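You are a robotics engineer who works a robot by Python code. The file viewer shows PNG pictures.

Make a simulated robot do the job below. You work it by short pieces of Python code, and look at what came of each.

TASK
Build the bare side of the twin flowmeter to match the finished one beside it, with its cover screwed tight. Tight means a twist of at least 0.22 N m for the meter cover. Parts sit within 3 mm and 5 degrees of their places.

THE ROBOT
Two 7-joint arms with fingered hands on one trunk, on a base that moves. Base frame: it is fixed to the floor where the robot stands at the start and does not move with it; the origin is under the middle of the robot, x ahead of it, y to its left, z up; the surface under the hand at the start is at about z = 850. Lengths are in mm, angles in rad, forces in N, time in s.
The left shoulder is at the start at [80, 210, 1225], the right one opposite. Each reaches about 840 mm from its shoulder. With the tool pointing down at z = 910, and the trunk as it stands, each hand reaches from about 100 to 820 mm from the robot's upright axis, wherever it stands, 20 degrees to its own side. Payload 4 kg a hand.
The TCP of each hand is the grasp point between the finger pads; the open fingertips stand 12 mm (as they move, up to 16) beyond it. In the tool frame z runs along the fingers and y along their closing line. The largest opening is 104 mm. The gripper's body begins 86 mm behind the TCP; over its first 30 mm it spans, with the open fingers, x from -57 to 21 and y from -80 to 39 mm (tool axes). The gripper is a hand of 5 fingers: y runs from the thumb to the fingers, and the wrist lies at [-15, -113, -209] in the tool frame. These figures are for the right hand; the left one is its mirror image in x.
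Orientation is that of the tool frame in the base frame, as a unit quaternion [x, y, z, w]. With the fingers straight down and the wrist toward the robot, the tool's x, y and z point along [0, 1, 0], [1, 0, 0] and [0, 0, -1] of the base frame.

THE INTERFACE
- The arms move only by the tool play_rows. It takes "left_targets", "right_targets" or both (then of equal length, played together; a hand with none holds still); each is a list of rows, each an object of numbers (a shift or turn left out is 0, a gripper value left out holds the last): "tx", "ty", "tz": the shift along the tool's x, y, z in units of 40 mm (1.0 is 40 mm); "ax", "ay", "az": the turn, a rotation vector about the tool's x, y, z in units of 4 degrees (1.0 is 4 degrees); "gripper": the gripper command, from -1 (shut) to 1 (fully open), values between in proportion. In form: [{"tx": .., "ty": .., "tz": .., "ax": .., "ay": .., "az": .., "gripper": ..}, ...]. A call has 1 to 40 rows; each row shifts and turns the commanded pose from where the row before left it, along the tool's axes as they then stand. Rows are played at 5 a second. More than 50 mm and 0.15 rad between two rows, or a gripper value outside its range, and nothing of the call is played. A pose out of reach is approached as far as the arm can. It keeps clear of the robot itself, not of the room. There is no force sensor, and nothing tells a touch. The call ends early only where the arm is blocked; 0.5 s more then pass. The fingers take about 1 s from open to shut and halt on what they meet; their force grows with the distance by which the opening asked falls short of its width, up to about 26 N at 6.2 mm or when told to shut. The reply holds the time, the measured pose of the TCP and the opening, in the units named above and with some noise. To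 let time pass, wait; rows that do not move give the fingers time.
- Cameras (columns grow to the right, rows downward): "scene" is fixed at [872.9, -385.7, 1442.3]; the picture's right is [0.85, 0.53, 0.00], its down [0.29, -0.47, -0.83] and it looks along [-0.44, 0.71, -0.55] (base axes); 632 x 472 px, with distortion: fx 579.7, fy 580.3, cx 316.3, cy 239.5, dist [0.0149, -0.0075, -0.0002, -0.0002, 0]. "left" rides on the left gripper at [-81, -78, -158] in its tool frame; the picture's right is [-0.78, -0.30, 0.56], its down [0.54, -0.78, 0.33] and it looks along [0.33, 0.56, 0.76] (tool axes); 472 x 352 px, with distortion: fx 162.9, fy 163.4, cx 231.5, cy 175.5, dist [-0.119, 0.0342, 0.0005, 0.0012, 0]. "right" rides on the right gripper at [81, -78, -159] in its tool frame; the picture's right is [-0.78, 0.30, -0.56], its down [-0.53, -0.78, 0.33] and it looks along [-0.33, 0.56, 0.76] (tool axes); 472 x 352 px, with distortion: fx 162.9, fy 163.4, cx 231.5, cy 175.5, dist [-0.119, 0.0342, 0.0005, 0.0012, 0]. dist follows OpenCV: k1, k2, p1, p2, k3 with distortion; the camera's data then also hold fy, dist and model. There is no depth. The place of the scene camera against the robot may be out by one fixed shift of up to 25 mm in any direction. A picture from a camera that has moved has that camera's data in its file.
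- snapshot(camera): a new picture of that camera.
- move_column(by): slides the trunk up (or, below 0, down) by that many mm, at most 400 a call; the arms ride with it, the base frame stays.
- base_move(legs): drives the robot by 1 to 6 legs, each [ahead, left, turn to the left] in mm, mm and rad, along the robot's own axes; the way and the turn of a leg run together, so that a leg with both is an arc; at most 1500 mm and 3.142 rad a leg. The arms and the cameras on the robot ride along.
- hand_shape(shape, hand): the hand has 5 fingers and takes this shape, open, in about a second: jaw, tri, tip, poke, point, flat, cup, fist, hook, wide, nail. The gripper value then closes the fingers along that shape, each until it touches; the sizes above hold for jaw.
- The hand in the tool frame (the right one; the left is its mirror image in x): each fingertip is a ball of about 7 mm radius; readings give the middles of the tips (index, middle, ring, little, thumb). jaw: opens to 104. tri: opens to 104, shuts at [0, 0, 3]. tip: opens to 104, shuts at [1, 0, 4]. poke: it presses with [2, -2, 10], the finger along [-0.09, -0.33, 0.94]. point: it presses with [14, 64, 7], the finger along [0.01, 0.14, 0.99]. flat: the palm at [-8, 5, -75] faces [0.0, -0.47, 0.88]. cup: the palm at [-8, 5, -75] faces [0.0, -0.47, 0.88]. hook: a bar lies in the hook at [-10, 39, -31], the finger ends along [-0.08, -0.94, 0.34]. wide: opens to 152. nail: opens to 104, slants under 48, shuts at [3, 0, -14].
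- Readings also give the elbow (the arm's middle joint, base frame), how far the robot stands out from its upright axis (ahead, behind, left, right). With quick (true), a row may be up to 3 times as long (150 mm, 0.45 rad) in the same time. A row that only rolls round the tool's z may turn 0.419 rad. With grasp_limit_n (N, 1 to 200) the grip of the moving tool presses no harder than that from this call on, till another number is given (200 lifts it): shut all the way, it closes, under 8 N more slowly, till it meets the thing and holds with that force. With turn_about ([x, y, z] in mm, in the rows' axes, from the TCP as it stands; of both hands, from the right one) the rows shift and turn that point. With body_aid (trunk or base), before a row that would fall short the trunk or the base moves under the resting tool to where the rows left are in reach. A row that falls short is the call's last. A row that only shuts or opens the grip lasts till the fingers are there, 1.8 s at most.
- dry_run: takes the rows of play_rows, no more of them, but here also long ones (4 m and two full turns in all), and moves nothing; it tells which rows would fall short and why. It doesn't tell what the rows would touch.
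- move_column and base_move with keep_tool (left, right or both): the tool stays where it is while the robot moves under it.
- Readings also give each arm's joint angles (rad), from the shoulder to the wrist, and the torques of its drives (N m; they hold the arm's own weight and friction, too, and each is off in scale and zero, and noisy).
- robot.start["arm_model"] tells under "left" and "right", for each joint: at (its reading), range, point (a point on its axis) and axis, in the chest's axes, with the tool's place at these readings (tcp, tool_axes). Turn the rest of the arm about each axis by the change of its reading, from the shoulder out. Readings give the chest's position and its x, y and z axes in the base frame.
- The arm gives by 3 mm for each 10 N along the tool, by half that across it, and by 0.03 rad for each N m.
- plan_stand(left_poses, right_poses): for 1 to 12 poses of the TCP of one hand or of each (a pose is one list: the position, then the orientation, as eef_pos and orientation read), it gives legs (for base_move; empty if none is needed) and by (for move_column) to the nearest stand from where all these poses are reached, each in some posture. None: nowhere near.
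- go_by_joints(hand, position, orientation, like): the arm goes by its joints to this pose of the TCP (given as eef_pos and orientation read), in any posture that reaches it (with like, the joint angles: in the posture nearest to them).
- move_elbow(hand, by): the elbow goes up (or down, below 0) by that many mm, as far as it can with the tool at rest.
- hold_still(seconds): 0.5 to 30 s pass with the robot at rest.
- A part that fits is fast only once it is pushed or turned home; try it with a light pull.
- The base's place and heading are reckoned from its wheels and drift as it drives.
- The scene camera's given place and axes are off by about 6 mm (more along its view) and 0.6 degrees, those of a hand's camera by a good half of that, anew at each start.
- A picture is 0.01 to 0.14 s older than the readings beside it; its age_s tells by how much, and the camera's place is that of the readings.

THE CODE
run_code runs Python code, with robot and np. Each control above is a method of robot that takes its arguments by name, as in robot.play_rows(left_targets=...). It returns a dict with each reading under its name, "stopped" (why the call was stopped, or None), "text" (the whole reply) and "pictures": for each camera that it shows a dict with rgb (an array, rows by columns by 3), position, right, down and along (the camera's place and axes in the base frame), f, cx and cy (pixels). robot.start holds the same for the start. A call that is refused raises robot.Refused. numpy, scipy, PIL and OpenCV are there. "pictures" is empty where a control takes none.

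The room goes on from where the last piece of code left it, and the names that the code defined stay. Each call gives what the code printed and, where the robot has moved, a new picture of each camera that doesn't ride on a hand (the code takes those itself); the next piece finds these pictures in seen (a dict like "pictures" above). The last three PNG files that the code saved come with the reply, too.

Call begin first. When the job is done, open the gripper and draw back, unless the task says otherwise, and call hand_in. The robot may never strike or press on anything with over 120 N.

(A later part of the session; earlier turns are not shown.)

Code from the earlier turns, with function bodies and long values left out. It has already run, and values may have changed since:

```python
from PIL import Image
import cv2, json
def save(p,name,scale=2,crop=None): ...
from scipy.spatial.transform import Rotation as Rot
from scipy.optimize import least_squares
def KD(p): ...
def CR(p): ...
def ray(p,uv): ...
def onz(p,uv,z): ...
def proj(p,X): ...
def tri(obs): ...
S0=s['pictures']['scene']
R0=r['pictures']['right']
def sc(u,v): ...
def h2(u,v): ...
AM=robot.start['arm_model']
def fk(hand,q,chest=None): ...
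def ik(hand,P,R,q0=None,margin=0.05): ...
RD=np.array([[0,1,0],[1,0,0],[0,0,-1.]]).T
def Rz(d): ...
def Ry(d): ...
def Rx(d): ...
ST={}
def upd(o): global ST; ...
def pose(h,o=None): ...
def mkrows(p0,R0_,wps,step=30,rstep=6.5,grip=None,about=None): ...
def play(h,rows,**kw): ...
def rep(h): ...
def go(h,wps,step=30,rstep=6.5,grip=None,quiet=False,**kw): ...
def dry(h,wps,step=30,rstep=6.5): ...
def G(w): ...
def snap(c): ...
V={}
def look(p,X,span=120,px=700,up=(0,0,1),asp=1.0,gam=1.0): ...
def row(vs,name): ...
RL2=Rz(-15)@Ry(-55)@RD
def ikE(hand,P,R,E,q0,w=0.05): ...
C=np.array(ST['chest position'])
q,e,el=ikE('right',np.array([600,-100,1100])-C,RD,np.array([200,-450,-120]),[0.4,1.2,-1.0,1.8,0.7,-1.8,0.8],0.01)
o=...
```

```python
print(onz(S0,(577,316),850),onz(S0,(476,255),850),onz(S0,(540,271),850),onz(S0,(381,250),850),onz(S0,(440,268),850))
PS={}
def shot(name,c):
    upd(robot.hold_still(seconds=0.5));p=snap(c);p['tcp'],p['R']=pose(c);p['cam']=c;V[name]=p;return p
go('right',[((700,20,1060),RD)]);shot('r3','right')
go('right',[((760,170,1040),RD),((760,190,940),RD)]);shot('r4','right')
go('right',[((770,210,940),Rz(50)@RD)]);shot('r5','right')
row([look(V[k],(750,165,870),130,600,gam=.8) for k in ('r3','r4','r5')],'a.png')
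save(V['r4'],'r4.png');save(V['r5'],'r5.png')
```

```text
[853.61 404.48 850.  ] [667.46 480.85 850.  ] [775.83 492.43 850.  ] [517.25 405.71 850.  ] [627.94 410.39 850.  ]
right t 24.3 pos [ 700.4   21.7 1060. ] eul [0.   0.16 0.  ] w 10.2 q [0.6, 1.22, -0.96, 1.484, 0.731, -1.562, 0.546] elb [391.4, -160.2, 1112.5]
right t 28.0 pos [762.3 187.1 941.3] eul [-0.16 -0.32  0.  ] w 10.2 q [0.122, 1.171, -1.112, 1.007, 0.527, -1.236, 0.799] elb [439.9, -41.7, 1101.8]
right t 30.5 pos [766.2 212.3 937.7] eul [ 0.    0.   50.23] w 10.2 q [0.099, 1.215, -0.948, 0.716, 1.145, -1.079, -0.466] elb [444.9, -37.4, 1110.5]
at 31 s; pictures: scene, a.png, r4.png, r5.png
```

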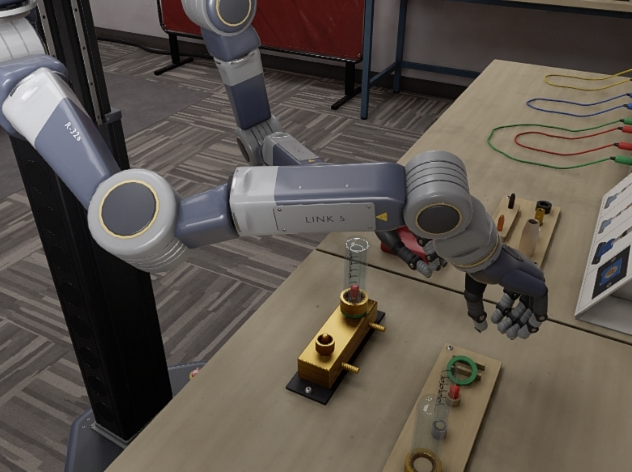

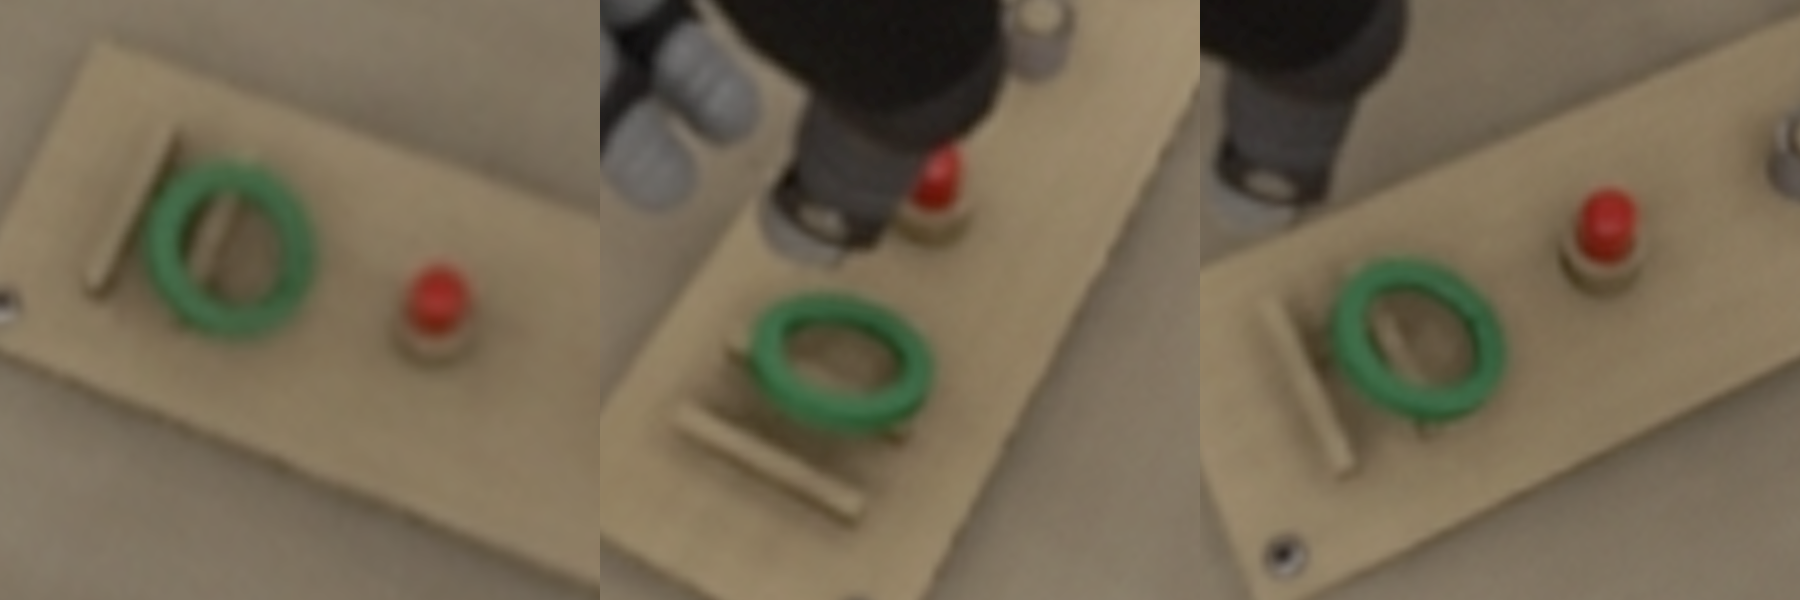

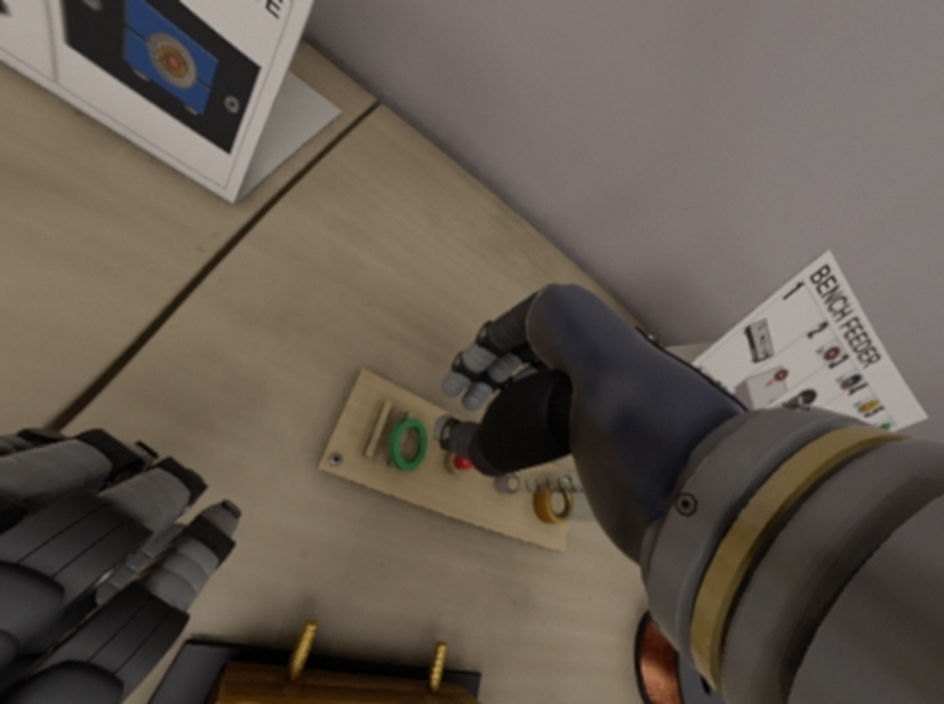

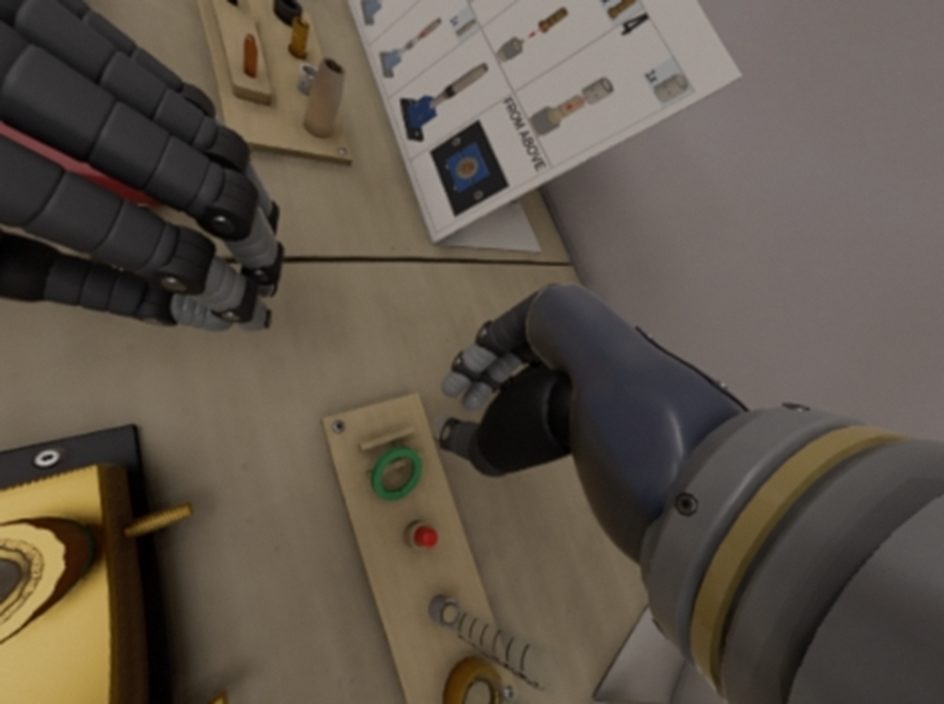

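```python
go('right',[((770,200,1030),Rz(50)@RD),((790,60,1040),Rz(50)@RD)]);shot('r6','right')
go('right',[((690,-60,1040),Rz(10)@RD),((680,-50,930),Rz(10)@RD)]);shot('r7','right')
go('right',[((670,60,920),Rz(45)@RD)]);shot('r8','right')
save(V['r6'],'r6.png');save(V['r7'],'r7.png');save(V['r8'],'r8.png')
```

```text
right t 33.9 pos [ 791.    60.2 1041.5] eul [-0.04  0.11 50.12] w 10.2 q [0.326, 1.417, -0.871, 0.632, 1.311, -1.328, -0.709] elb [445.4, -97.6, 1165.9]
right t 37.0 pos [682.9 -50.3 928.8] eul [0.18 0.15 9.98] w 10.2 q [0.89, 0.932, -1.105, 1.459, 0.768, -1.227, 0.134] elb [305.7, -185.4, 1038.8]
right t 39.3 pos [669.4  60.4 919.6] eul [ 0.09 -0.21 44.82] w 10.2 q [0.726, 0.965, -1.127, 1.381, 1.096, -1.199, -0.368] elb [341.1, -163.2, 1043.8]
at 40 s; pictures: scene, r6.png, r7.png, r8.png
```

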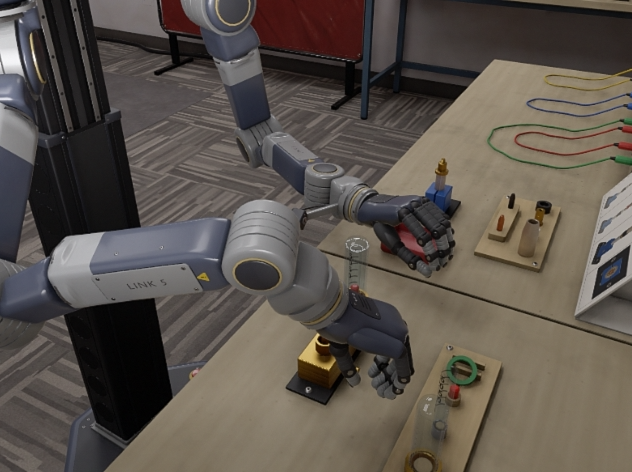

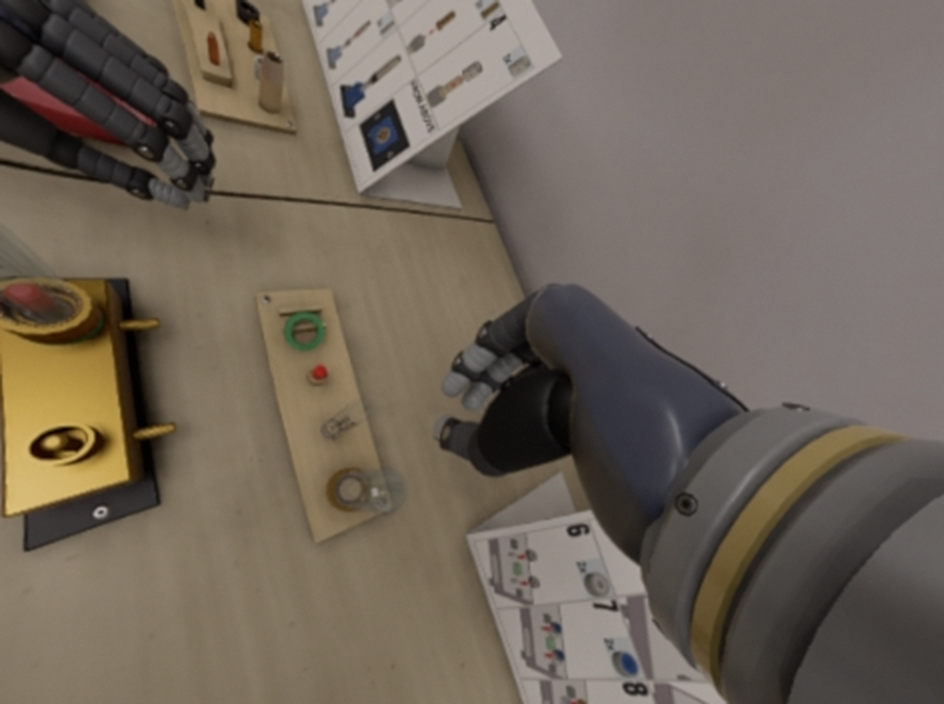

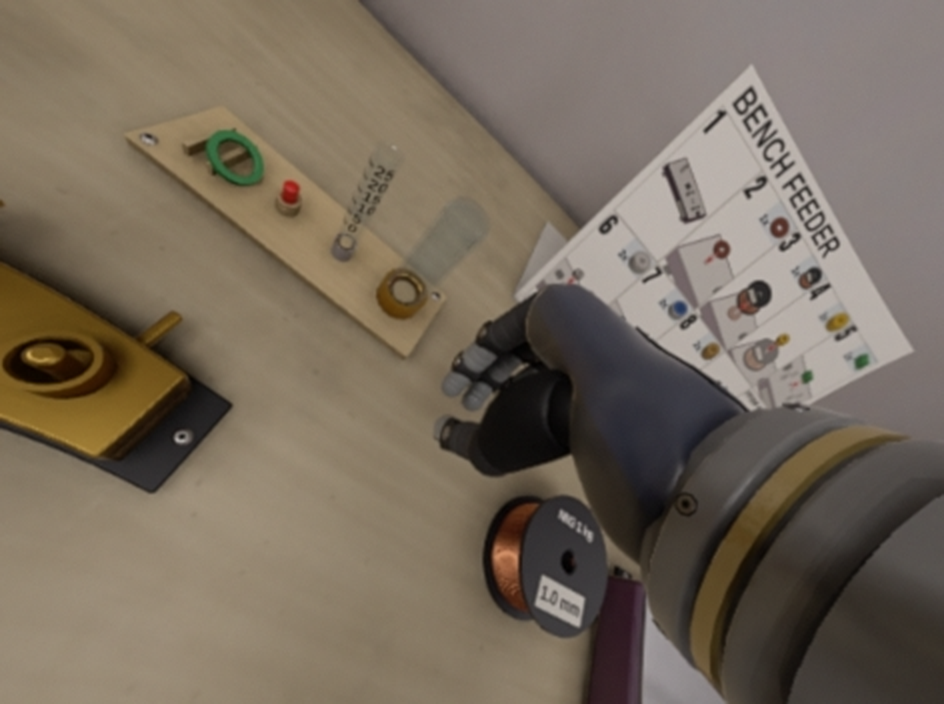

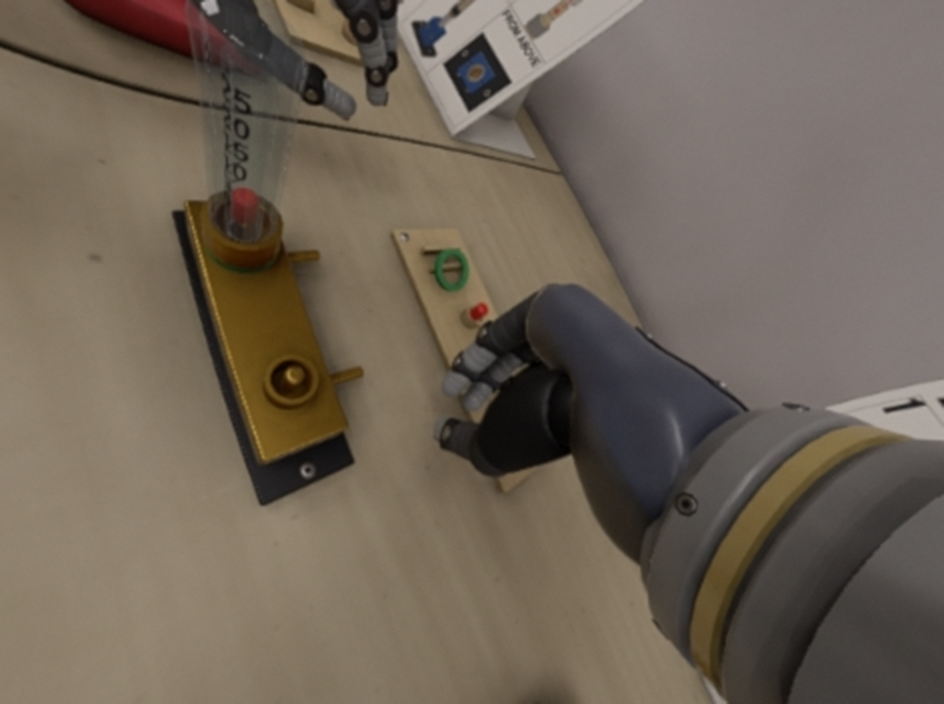

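```python
from scipy import ndimage as ndi
from scipy.optimize import minimize
def projf(p,X):
    c=(X-p['position'])@CR(p);K,k=KD(p);x=c[...,0]/c[...,2];y=c[...,1]/c[...,2];r2=x*x+y*y
    rad=1+k[0]*r2+k[1]*r2*r2+k[4]*r2**3
    xd=x*rad+2*k[2]*x*y+k[3]*(r2+2*x*x);yd=y*rad+k[2]*(r2+2*y*y)+2*k[3]*x*y
    return np.stack([xd*K[0,0]+K[0,2],yd*K[1,1]+K[1,2]],-1)
def ortho(p,X,span=30,px=150,gam=.8):
    g=(np.arange(px)-(px-1)/2)*span/px
    u,v=np.meshgrid(g,g);P=np.stack([X[0]-v,X[1]-u,np.full_like(u,X[2])],-1)
    m=projf(p,P).astype(np.float32)
    im=cv2.remap(np.ascontiguousarray(p['rgb']),m[...,0],m[...,1],cv2.INTER_CUBIC)
    return (255*(im/255.)**gam).astype(np.uint8)
for k in V: V[k].setdefault('cam','right' if k[0]=='r' else 'left')
obs0={'A':{'r1':(217,157),'r2':(154,217),'r4':(336,459),'r5':(338,426),'r6':(266,299),'r7':(149,139),'r8':(404,237)},
'C':{'r1':(305,390),'r2':(216,386),'r6':(100,512),'r7':(183,437),'r8':(307,470)},
'B':{'r1':(457,261),'r2':(356,285),'r5':(508,692),'r7':(437,296)},
'pin':{'r1':(244,327),'r2':(157,347),'r6':(47,444),'r7':(39,354),'r8':(294,375)},
'flt':{'r1':(337,183),'r2':(248,234),'r5':(429,537),'r6':(320,372),'r7':(291,187),'r8':(482,309)}}
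X0={}
for n,o in obs0.items():
    X0[n],e=tri([(V[k],h2(*uv)) for k,uv in o.items()]);print(n,X0[n],e)
X0['D'],e=tri([(V['r5'],h2(47,458)),(V['l1'],(986/2.5,804/2.5)),(V['l2'],(831/2.5,741/2.5))]);print(X0['D'],e)
keys=list(V);print(keys)
Image.fromarray(np.vstack([np.hstack([ortho(V[k],X0[n],40 if n in('pin','flt') else 24) for k in keys]) for n in X0])).save('a.png')
```

```text
A [719.67 225.66 860.63] [[-1.7, -0.5], [-0.7, -0.1], [-0.5, 1.2], [1.8, 0.0], [0.5, 0.4], [-0.2, 0.9], [1.0, 0.3]]
C [592.3   58.92 860.74] [[-0.5, 0.2], [-1.3, 0.0], [1.2, 0.5], [-0.7, 1.2], [2.0, 0.0]]
B [798.31  -0.5  861.03] [[0.0, 0.4], [-0.7, 0.2], [2.3, -0.2], [-0.4, 0.5]]
pin [588.11 103.78 919.94] [[-0.2, 0.7], [-0.4, -0.3], [1.0, 0.0], [-2.9, 1.7], [1.9, -0.4]]
flt [755.93 136.97 883.59] [[-0.7, 0.3], [-1.0, -0.2], [1.7, 0.7], [0.4, -0.3], [-0.3, 1.3], [0.6, 0.2]]
[578.24 239.6  860.14] [[-0.3, 0.8], [0.9, -0.3], [-1.7, 0.9]]
['r1', 'l1', 'l2', 'r2', 'r3', 'r4', 'r5', 'r6', 'r7', 'r8']
at 40 s; pictures: a.png
```

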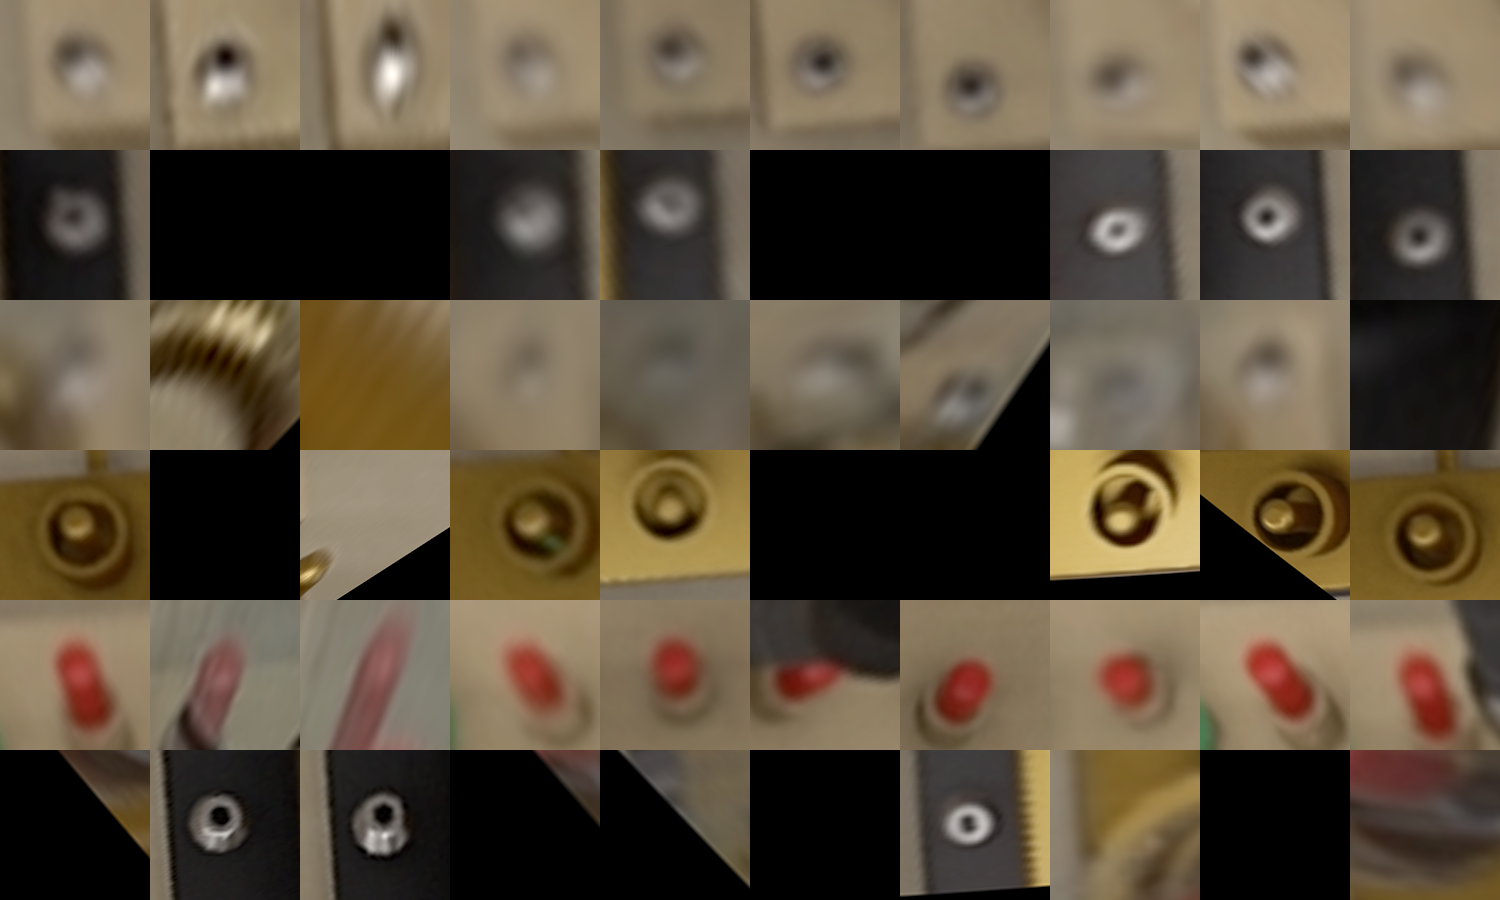

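```python
pk={'A':{'r1':(76,54),'l1':(76,57),'l2':(93,37),'r2':(73,52),'r3':(72,48),'r4':(73,61),'r5':(70,82),'r6':(63,75),'r7':(54,55),'r8':(60,75)},
'C':{'r1':(73,66),'r2':(77,62),'r3':(73,53),'r6':(67,80),'r7':(67,67),'r8':(69,86)},
'pin':{'r1':(76,73),'r2':(80,73),'r3':(69,59),'r6':(74,69),'r7':(76,67),'r8':(75,81)},
'D':{'l1':(70,66),'l2':(85,65),'r5':(68,73)},
'flt':{'r1':(76,62),'r3':(75,60),'r5':(72,80),'r6':(78,75),'r7':(68,62),'r8':(70,73)}}
OBS=[]
for n,o in pk.items():
    sp=40 if n in('pin','flt') else 24
    for k,(u,v) in o.items():
        P=X0[n]+np.array([-(v-74.5),-(u-74.5),0])*sp/150
        OBS.append((n,k,projf(V[k],P)))
# card corners
def addcorner(n,d,win=3):
    ob=[]
    for k,uv in d.items():
        g=cv2.cvtColor(np.ascontiguousarray(V[k]['rgb']),cv2.COLOR_RGB2GRAY)
        c=cv2.cornerSubPix(g,np.array([[uv]],np.float32),(win,win),(-1,-1),(3,40,.01))[0,0].astype(float)
        if np.linalg.norm(c-uv)>1.5: c=np.array(uv)
        OBS.append((n,k,c));ob.append((V[k],c))
    X0[n],e=tri(ob);print(n,X0[n],e)
addcorner('plate1',{'r1':h2(295,431),'r2':h2(207,414),'r6':h2(24,552),'r7':h2(152,493),'r8':h2(262,506)})
addcorner('plate2',{'r1':h2(331,363),'r2':h2(238,365),'r6':h2(161,503),'r7':h2(233,405),'r8':h2(355,462)})
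addcorner('cardTL',{'r1':h2(696,43),'r2':h2(542,104),'r4':h2(829,250),'r7':h2(751,64),'l1':(847/2.5,90/2.5)})
addcorner('cardTR',{'r1':h2(825,268),'r2':h2(703,281),'r4':h2(928,420),'r7':h2(914,351),'l2':(956/2.5,73/2.5)})
addcorner('card2T',{'r5':h2(743,75),'r6':h2(563,57),'l1':(527/2.5,343/2.5)})
addcorner('card2B',{'r4':h2(233,203),'r5':h2(435,243),'r6':h2(358,193),'r8':h2(452,136)})
def corr(p,h):
    q=dict(p);R=CR(p);R2=R@Rot.from_rotvec(np.radians(h[3:6])).as_matrix()
    q['position']=np.array(p['position'])+R@h[:3];q['right'],q['down'],q['along']=R2.T;return q
def BA(OBS,X0,sp=0.4,sr=0.08):
    names=sorted({o[0] for o in OBS});ks=sorted({o[1] for o in OBS});cams=['right','left','scene']
    def un(x):
        H={c:x[6*i:6*i+6] for i,c in enumerate(cams)};X={n:x[18+3*i:21+3*i] for i,n in enumerate(names)}
        b=18+3*len(names);E={k:x[b+6*i:b+6*i+6] for i,k in enumerate(ks)};return H,X,E
    def f(x):
        H,X,E=un(x);P={k:corr(V[k],H[V[k]['cam']]+E[k]) for k in ks}
        r=[(projf(P[k],X[n])-uv)/0.35 for n,k,uv in OBS]
        r+=[H[c]/np.array([3,3,3,.4,.4,.4])/(5 if c=='scene' else 1) for c in cams]+[E[k]/np.array([sp]*3+[sr]*3) for k in ks]
        return np.concatenate(r)
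    x=np.r_[np.zeros(18),np.concatenate([X0[n] for n in names]),np.zeros(6*len(ks))]
    o=least_squares(f,x,loss='soft_l1',f_scale=1.5);H,X,E=un(o.x)
    sd=un(np.sqrt(np.diag(np.linalg.inv(o.jac.T@o.jac))))
    res=o.fun[:2*len(OBS)].reshape(-1,2)*.35
    print('rms',np.sqrt((res**2).mean()),[(n,k,r.round(1).tolist()) for (n,k,_),r in zip(OBS,res) if np.abs(r).max()>.8])
    for c in cams: print(c,H[c],sd[0][c])
    for n in names: print(n,X[n],sd[1][n])
    return H,X,E
H,XB,E=BA(OBS,X0)
for k in E: print(k,E[k])
```

```text
plate1 [564.01  49.24 857.93] [[-0.3, 0.3], [-1.2, 0.2], [1.2, 0.4], [-0.8, 1.1], [2.3, -0.4]]
plate2 [622.17  53.26 856.45] [[-0.4, 0.2], [-0.8, 0.2], [0.6, 0.1], [-0.4, 0.8], [1.7, -0.1]]
cardTL [1035.26  -57.96 1116.43] [[0.1, -0.9], [0.1, -0.4], [-1.3, 0.7], [-0.1, 1.0], [-0.0, -0.4]]
cardTR [1062.15 -473.37 1117.7 ] [[0.4, -0.3], [0.1, -0.1], [-0.7, 0.3], [0.4, 0.3], [-0.3, 0.4]]
card2T [1000.66  406.52 1115.7 ] [[0.6, -0.4], [-0.2, 0.5], [-0.2, 0.0]]
card2B [851.62 396.35 855.7 ] [[-0.9, 0.7], [0.8, -0.3], [-0.2, -0.1], [0.2, 0.3]]
rms 0.16971041073107415 []
right [ 2.81  3.02  0.36 -0.03 -0.18 -0.15] [1.38 1.14 1.7  0.15 0.12 0.12]
left [ 0.7  -1.71 -2.4  -0.21  0.06  0.02] [1.62 2.09 1.38 0.2  0.19 0.16]
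scene [ 0.  0. -0.  0.  0.  0.] [15. 15. 15.  2.  2.  2.]
A [719.8  222.58 861.91] [0.68 0.71 2.2 ]
C [592.19  55.74 859.68] [0.66 0.65 2.47]
D [579.24 237.09 858.27] [0.76 0.71 2.21]
card2B [852.   393.56 854.28] [1.68 1.61 2.99]
card2T [1001.45  404.05 1114.91] [2.35 1.94 2.38]
cardTL [1034.18  -60.35 1115.56] [2.01 1.41 2.42]
cardTR [1063.29 -476.17 1116.08] [3.34 3.27 2.77]
flt [756.77 133.84 883.84] [0.83 0.74 2.27]
pin [588.67 101.4  914.4 ] [0.61 0.62 2.31]
plate1 [563.29  45.43 854.93] [0.66 0.66 2.52]
plate2 [622.1   49.64 853.8 ] [0.72 0.67 2.51]
l1 [ 0.35 -0.38 -0.04  0.04  0.05 -0.05]
l2 [-0.33  0.34  0.01 -0.05 -0.05  0.05]
r1 [-0.   -0.05 -0.38  0.1   0.02 -0.04]
r2 [ 0.04 -0.24 -0.05  0.07  0.01  0.02]
r3 [-0.1   0.2  -0.2  -0.05 -0.06 -0.02]
r4 [-0.05  0.07  0.43 -0.05 -0.07  0.03]
r5 [ 0.12 -0.13 -0.31  0.04  0.05 -0.01]
r6 [-0.08 -0.13  0.08  0.   -0.04 -0.  ]
r7 [ 0.07  0.37  0.4  -0.05  0.04  0.  ]
r8 [ 0.05  0.01  0.08 -0.05  0.03  0.02]
at 40 s; pictures: none, as the robot has not moved
```

```python
go('right',[((680,-30,930),Rz(20)@RD),((690,-50,940),Rz(25)@Ry(-25)@RD),((690,-50,920),Rz(25)@Ry(-50)@RD)]);shot('r9','right')
go('right',[((680,-50,940),Rz(10)@Ry(-20)@RD),((670,-30,930),Rx(30)@RD)]);shot('r10','right')
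def cv(k): 
    p=V[k] if isinstance(k,str) else k
    return corr(p,H[p['cam']])
save(V['r9'],'r9.png');save(V['r10'],'r10.png')
Image.fromarray(np.vstack([np.hstack([ortho(cv(k),XB[n],40 if n in('pin','flt') else 24) for n in ('A','C','D','pin','flt')]) for k in ('r9','r10')])).save('a.png')
```

```text
right t 42.7 pos [689.5 -51.6 919.2] eul [ -0.48 -50.16  25.3 ] w 10.2 q [1.187, 0.37, -0.93, 1.368, 1.765, -0.719, -1.485] elb [192.0, -85.6, 944.4]
right t 46.0 pos [668.7 -27.9 930.5] eul [29.92  0.12 -0.14] w 10.2 q [0.93, 0.738, -0.864, 1.417, 1.016, -1.215, 0.161] elb [271.9, -151.9, 991.8]
at 46 s; pictures: scene, r9.png, r10.png, a.png
```

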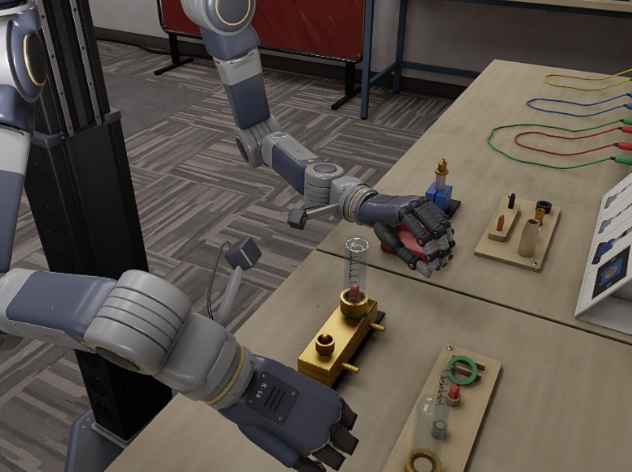

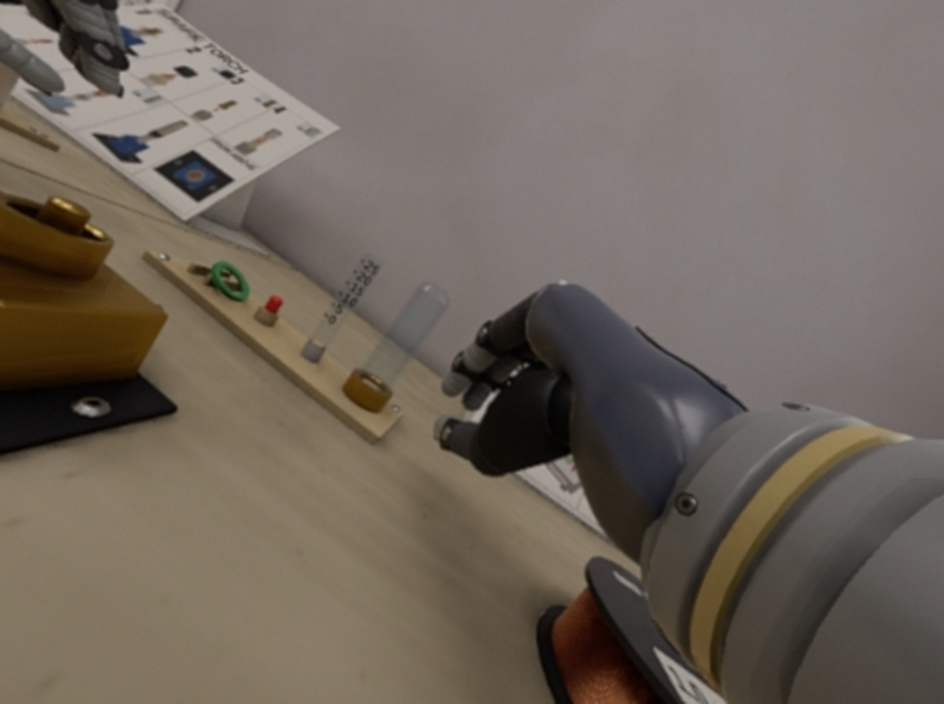

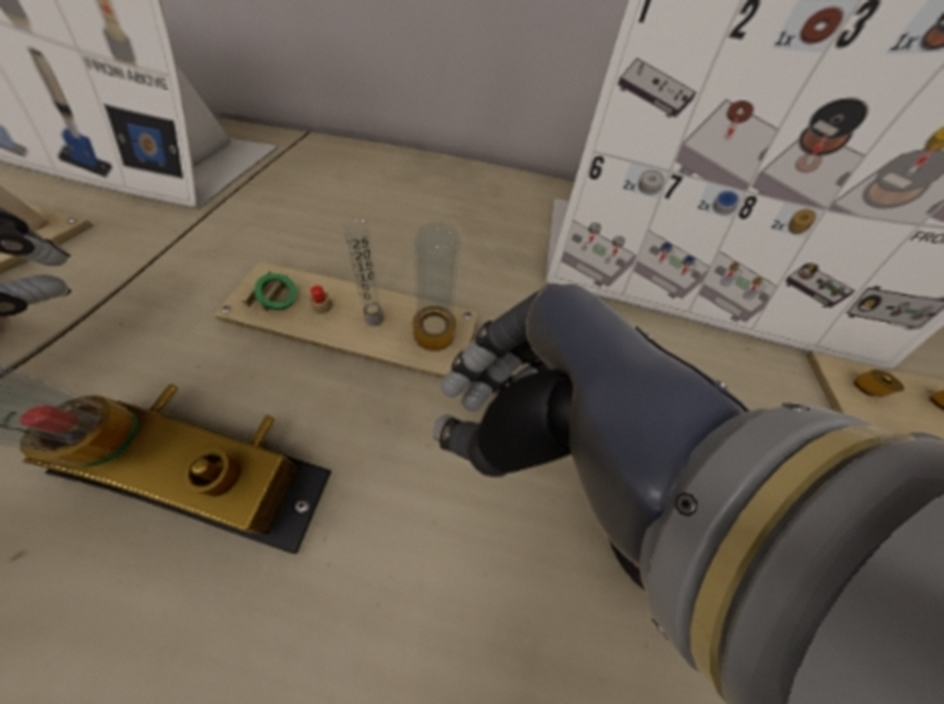

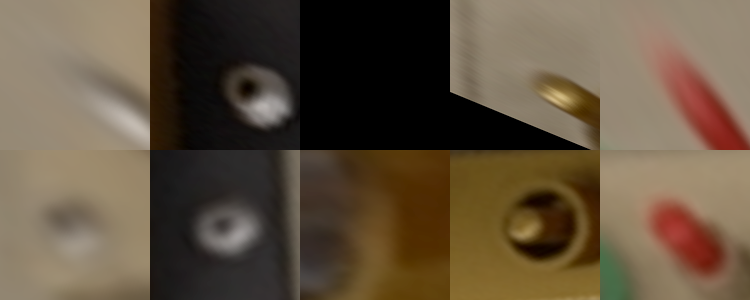

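```python
def addpk(n,k,u,v):
    sp=40 if n in('pin','flt') else 24
    OBS.append((n,k,projf(cv(k),XB[n]+np.array([-(v-74.5),-(u-74.5),0])*sp/150)))
def addc(n,k,uv,win=3):
    g=cv2.cvtColor(np.ascontiguousarray(V[k]['rgb']),cv2.COLOR_RGB2GRAY)
    c=cv2.cornerSubPix(g,np.array([[uv]],np.float32),(win,win),(-1,-1),(3,40,.01))[0,0].astype(float)
    if np.linalg.norm(c-uv)>1.5: c=np.array(uv)
    OBS.append((n,k,c))
addpk('C','r9',96,88);addpk('A','r10',63,67);addpk('C','r10',73,76);addpk('pin','r10',74,75);addpk('flt','r10',68,67)
addc('plate2','r9',h2(179,409));addc('card2T','r9',h2(341,128));addc('card2B','r9',h2(184,222));addc('plate1','r10',h2(296,554));addc('plate2','r10',h2(331,471));addc('card2B','r10',h2(196,208))
H,XB,E=BA(OBS,XB)
for k in E: print(k,E[k])
sp,e=tri([(cv('r7'),h2(569,562)),(R0,h2(457,385))]);print('spool',sp,e)
go('right',[((680,-50,960),Rz(10)@RD),((690,-40,1040),Rz(10)@RD)]);shot('r11','right')
row([ortho(cv(k),sp,140,400) for k in ('r7','r11')],'a.png')
row([look(cv('r9'),(589,101,900),70,600,gam=.7),look(cv('r9'),(758,105,915),190,600,asp=1.6,gam=.8)],'b.png')
```

```text
rms 0.18292406043030623 []
right [ 2.83  3.18  0.67 -0.02 -0.11 -0.11] [0.79 0.74 0.8  0.13 0.09 0.1 ]
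left [ 0.86 -1.41 -2.16 -0.13  0.09 -0.01] [1.22 1.46 1.3  0.19 0.19 0.14]
scene [ 0.  0.  0. -0. -0.  0.] [15. 15. 15.  2.  2.  2.]
A [720.48 222.29 861.59] [0.61 0.66 0.97]
C [592.57  55.51 857.54] [0.58 0.61 0.72]
D [579.82 237.   857.72] [0.7  0.67 1.19]
card2B [852.52 392.71 854.87] [1.13 1.27 1.43]
card2T [1001.79  403.52 1115.09] [2.13 1.82 1.25]
cardTL [1033.96  -60.95 1115.88] [1.96 1.31 1.21]
cardTR [1062.46 -476.42 1116.61] [3.25 3.2  1.52]
flt [757.43 133.51 883.62] [0.74 0.69 0.99]
pin [589.05 101.33 913.37] [0.54 0.59 0.89]
plate1 [563.59  45.14 853.34] [0.61 0.62 1.09]
plate2 [622.55  49.28 853.07] [0.61 0.61 0.75]
l1 [ 0.36 -0.42 -0.02  0.05  0.05 -0.05]
l2 [-0.34  0.38 -0.01 -0.06 -0.05  0.05]
r1 [-0.06 -0.01 -0.57  0.09  0.01 -0.03]
r10 [-0.02  0.04  0.43 -0.06  0.05 -0.04]
r2 [ 0.02 -0.18 -0.14  0.06 -0.    0.01]
r3 [-0.15  0.12 -0.2  -0.03 -0.07 -0.01]
r4 [ 0.   -0.06  0.56 -0.03 -0.06  0.06]
r5 [ 0.23 -0.07 -0.28  0.03  0.06 -0.03]
r6 [-0.04 -0.01  0.07 -0.   -0.03 -0.04]
r7 [ 0.18  0.46  0.43 -0.04  0.05 -0.  ]
r8 [ 0.    0.13 -0.04 -0.07  0.03  0.03]
r9 [-0.1  -0.32 -0.13  0.05 -0.05  0.04]
spool [ 661.18 -204.07  902.33] [[0.5, -0.4], [-0.2, 0.2]]
right t 48.6 pos [ 691.   -41.1 1042.9] eul [ 0.    0.   10.23] w 10.2 q [0.77, 1.148, -0.916, 1.47, 0.867, -1.473, 0.19] elb [353.9, -185.6, 1091.3]
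at 49 s; pictures: scene, a.png, b.png
```

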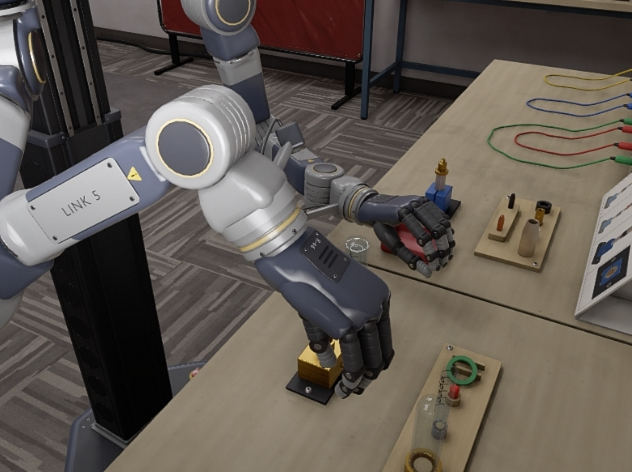

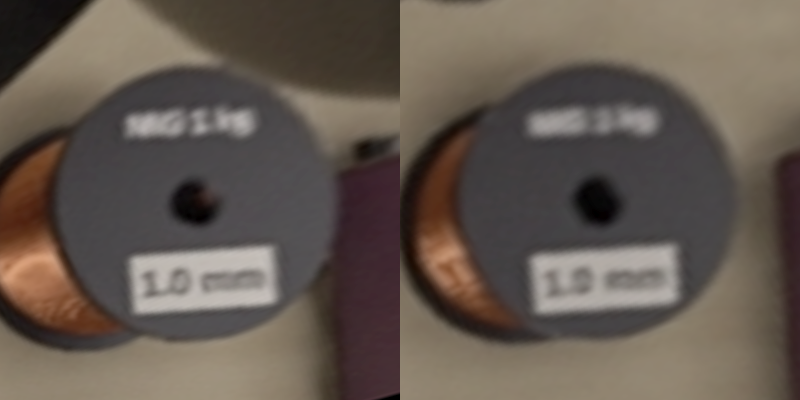

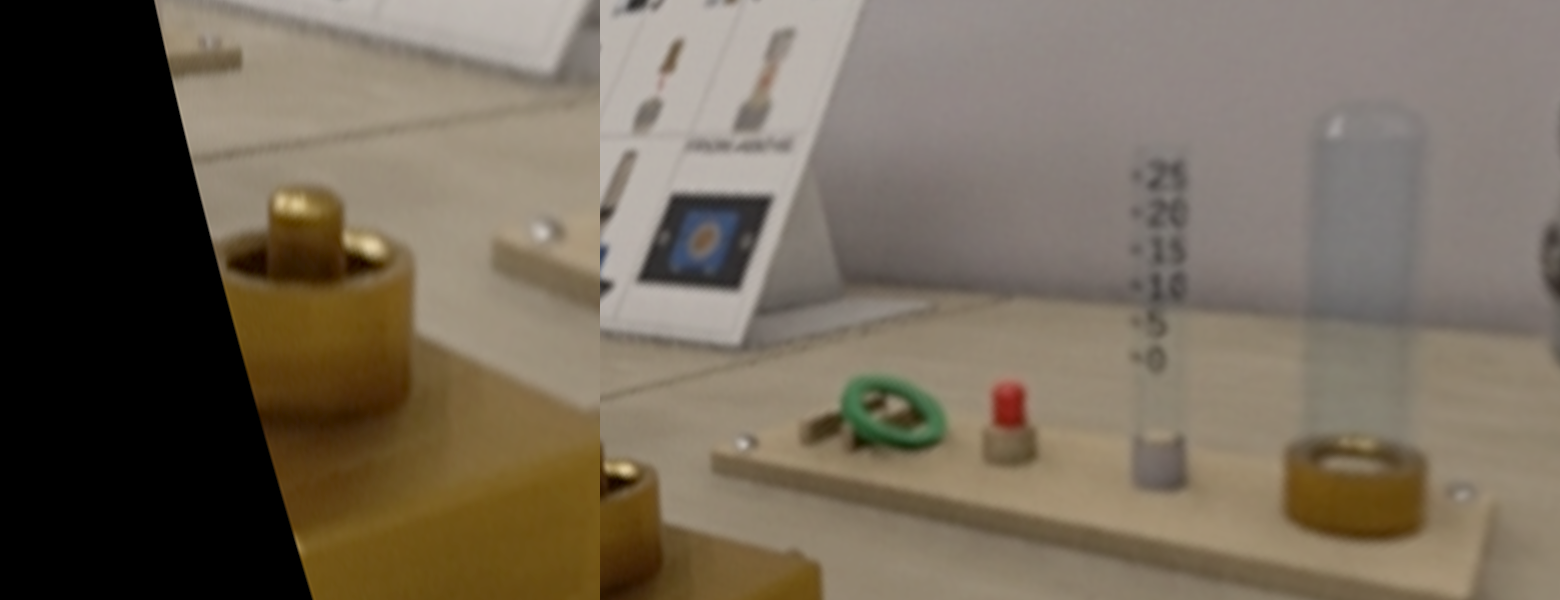

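```python
def greenness(im):
    im=im.astype(float);return (im[...,1]-im[...,0])/(im.sum(-1)/3+15)
def contour_rays(p,X,span=70,fn=greenness,thr=None,px=280,minlen=40):
    v=look(p,X,span,px);g=ndi.gaussian_filter(fn(v['rgb']),1.0)
    if thr is None: thr=(np.percentile(g,98)+np.percentile(g,35))/2
    cs,_=cv2.findContours((g>thr).astype(np.uint8),cv2.RETR_LIST,cv2.CHAIN_APPROX_NONE)
    pts=np.vstack([c[::4,0] for c in cs if len(c)>minlen]).astype(float)
    D=((pts[:,0:1]-v['cx'])/v['f'])*v['right']+((pts[:,1:2]-v['cy'])/v['f'])*v['down']+v['along']
    return v,pts,v['position'],D/np.linalg.norm(D,axis=1,keepdims=True)
def nrm(a,b):
    n=np.array([np.tan(np.radians(a)),np.tan(np.radians(b)),1.]);return n/np.linalg.norm(n)
def ring_sd(o,D,c,n,ro,ri,th,rr=0.8):
    t=((c-o)@D.T)[:,None]+np.linspace(-24,24,161)[None]
    P=o+D[:,None]*t[...,None]-c;h=P@n;r=np.linalg.norm(P-h[...,None]*n,axis=-1)
    a=np.abs(r-(ro+ri)/2)-((ro-ri)/2-rr);b=np.abs(h)-(th/2-rr)
    sd=np.hypot(np.maximum(a,0),np.maximum(b,0))+np.minimum(np.maximum(a,b),0)-rr
    return sd.min(1)
def circ(c,n,r,N=72):
    n=np.array(n,float);a=np.cross(n,[1,0,0.]);a/=np.linalg.norm(a);b=np.cross(n,a);t=np.linspace(0,2*np.pi,N)
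    return np.array(c)+r*(np.cos(t)[:,None]*a+np.sin(t)[:,None]*b)
def draw(v,curves,col=(255,255,0),dots=True):
    im=np.ascontiguousarray(v['rgb']).copy()
    for C_ in curves:
        for q in projf(v,np.atleast_2d(C_)):
            if np.isfinite(q).all() and np.abs(q).max()<1e4: cv2.circle(im,(int(round(q[0]*8)),int(round(q[1]*8))),6,col,-1,cv2.LINE_AA,3)
    v=dict(v);v['rgb']=im;return v
ks=['r1','r3','r4','r5','r6','r7','r8','r9','r10','r11','l1']
CRS=[contour_rays(cv(k),(750,184,869)) for k in ks]
def f(x): return np.concatenate([ring_sd(o,D,x[:3],nrm(*x[3:5]),*x[5:8]) for _,_,o,D in CRS])
o=least_squares(f,[750,184,869,0,-25,18,13,4],loss='soft_l1',f_scale=.4,diff_step=None,x_scale=1);RG=o.x;print(RG,np.sqrt((o.fun**2).mean()))
n=nrm(*RG[3:5]);cur=[circ(RG[:3]+s_*n*RG[7]/2,n,r_,40) for s_ in(1,-1) for r_ in RG[5:7]]
ims=[draw(c[0],cur)['rgb'] for c in CRS]+[np.zeros((280,280,3),np.uint8)]
Image.fromarray(np.vstack([np.hstack(ims[:6]),np.hstack(ims[6:])])).save('a.png')
```

```text
[752.6  179.03 869.49  -0.55 -24.87  27.05   3.76   0.12] 0.03574209672001823
at 49 s; pictures: a.png
```

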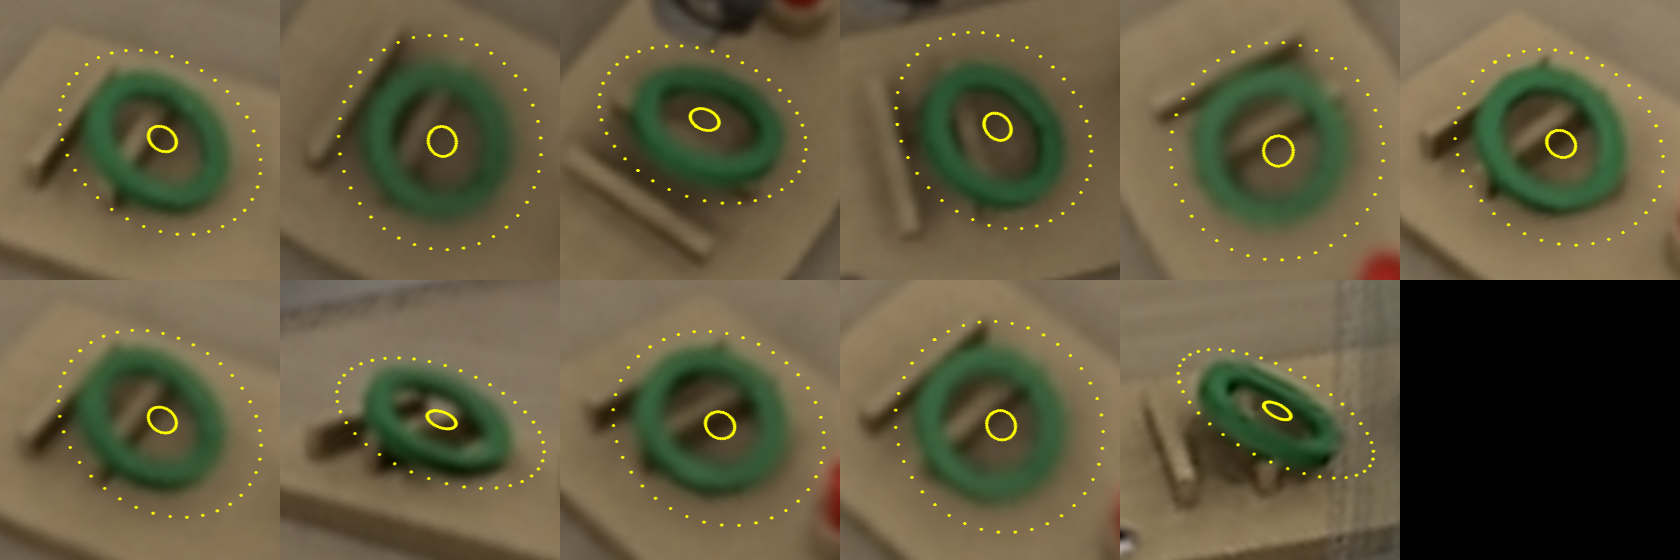

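```python
for th in (4,5,6):
    def f(x): return np.concatenate([ring_sd(o,D,x[:3],nrm(*x[3:5]),*x[5:7],th,1.2) for _,_,o,D in CRS])
    o=least_squares(f,[751,183,869,0,-25,18,13],loss='soft_l1',f_scale=.4);print(th,o.x,np.sqrt((o.fun**2).mean()))
    if th==5: RG=np.r_[o.x,th]
n=nrm(*RG[3:5]);cur=[circ(RG[:3]+s_*n*RG[7]/2,n,r_,40) for s_ in(1,-1) for r_ in RG[5:7]]
ims=[draw(c[0],cur)['rgb'] for c in CRS]+[np.zeros((280,280,3),np.uint8)]
Image.fromarray(np.vstack([np.hstack(ims[:6]),np.hstack(ims[6:])])).save('a.png')
Z=np.array([0,0,1.])
B=np.array([589.05,101.33])
cur=[circ([*B,z],Z,r_,36) for z,r_ in [(906,12),(906,9.5),(890,12),(912,4.3)]]
row([draw(look(cv(k),(*B,902),50,330,gam=.7),cur) for k in ('r1','r7','r8','r9','r10')],'b.png')
```

```text
4 [751.14 180.63 870.2    1.2  -26.83  19.43  12.54] 0.6682521719617971
5 [751.09 180.62 870.24   1.49 -27.11  19.23  12.79] 0.6817593024086464
6 [751.04 180.6  870.34   1.79 -27.34  19.04  13.04] 0.7232847380931167
at 49 s; pictures: a.png, b.png
```

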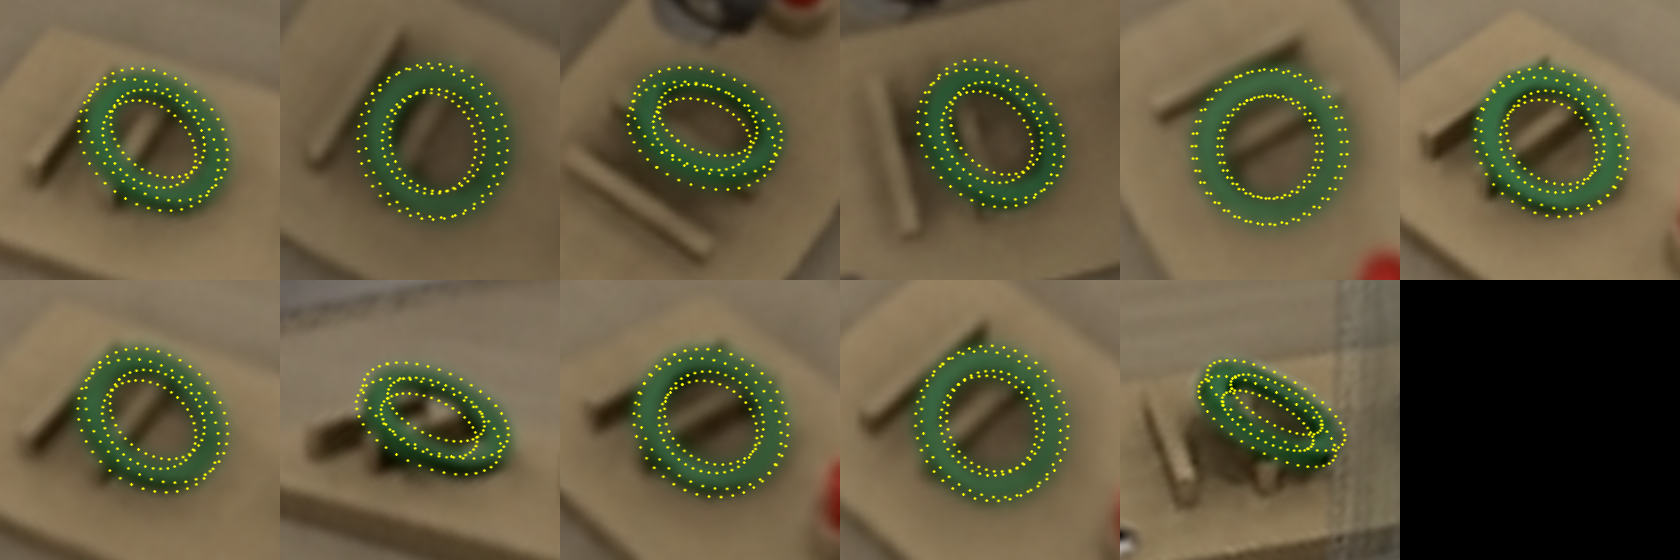

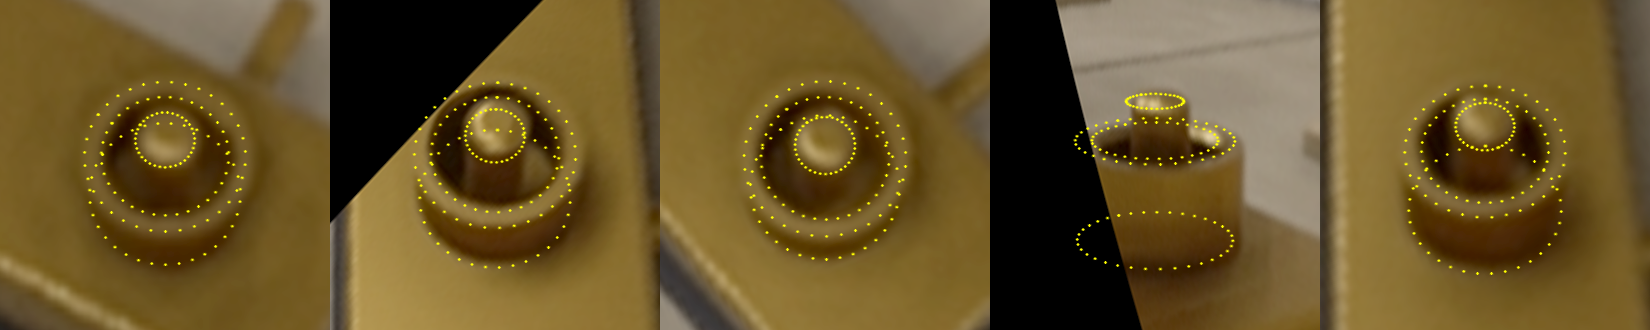

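```python
def grip(h,w,n=1,**kw):
    o=upd(robot.play_rows(**{h+'_targets':[{'gripper':-1.0 if w is None else G(w)}]+[{}]*(n-1)},**kw));return o
ims=[]
for sh in ('tri','nail','tip'):
    upd(robot.hand_shape(shape=sh,hand='right'))
    for w in (55,37,16):
        grip('right',w,2);print(sh,w,ST['right_width'],ST['right_fingertips'])
        if w==37:
            p=snap('right');p['cam']='right';P,R=pose('right');tips=P+np.array(ST['right_fingertips'])@R.T
            a=draw(look(cv(p),P,130,500,gam=.7),[tips]);s_=snap('scene')
            ims.append(np.vstack([a['rgb'],look(s_,P+[0,0,40],200,500,gam=.7)['rgb']]))
row(ims,'a.png')
# rails
for nme,d in {'rail1 near top':[('r4',(686-600,412)),('r5',(1345-1200,463)),('r3',(98,283))],'rail1 far top':[('r4',(855-600,503)),('r5',(1268-1200,303)),('r3',(172,128))]}.items(): pass
row([ortho(cv(k),(751,185,868),80,480) for k in ('r3','r4','r5','r7')],'b.png')
```

```text
tri 55 55.7 [[8.4, 34.9, 4.0], [-8.7, 35.2, 3.9], [-25.5, -7.2, -55.1], [-36.5, -8.9, -62.0], [0.3, -36.3, 3.1]]
tri 37 35.6 [[7.8, 25.3, 3.8], [-8.8, 25.0, 4.2], [-25.5, -7.2, -55.1], [-35.5, -7.7, -61.5], [-0.3, -25.8, 3.6]]
tri 16 16.2 [[9.9, 14.2, 3.6], [-9.2, 14.1, 1.8], [-25.3, -6.3, -55.7], [-36.1, -7.6, -63.5], [-0.4, -13.2, 1.7]]
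nail 55 53.6 [[0.4, 34.1, -8.3], [-8.7, -4.5, -46.7], [-24.8, -6.5, -57.3], [-36.5, -7.7, -61.6], [-0.3, -34.1, -9.3]]
nail 37 37.3 [[2.0, 24.8, -14.4], [-8.7, -4.5, -46.7], [-24.8, -6.4, -55.1], [-36.1, -9.4, -61.5], [1.3, -26.5, -15.9]]
nail 16 15.2 [[3.7, 14.5, -13.6], [-8.9, -2.8, -47.2], [-24.8, -6.4, -55.1], [-36.1, -8.2, -61.4], [2.7, -16.4, -15.1]]
tip 55 55.1 [[0.5, 34.5, 3.4], [-8.9, -2.8, -47.2], [-24.8, -6.4, -55.1], [-36.1, -8.2, -61.4], [-0.3, -34.6, 3.6]]
tip 37 39.5 [[0.2, 25.9, 4.6], [-8.9, -2.8, -47.2], [-24.1, -7.0, -55.6], [-36.1, -8.2, -61.4], [-0.1, -26.9, 2.6]]
tip 16 16.0 [[-0.2, 13.6, 3.8], [-8.9, -2.8, -47.2], [-25.7, -6.9, -54.9], [-36.1, -8.2, -61.4], [1.0, -16.1, 3.0]]
at 66 s; pictures: scene, a.png, b.png
```

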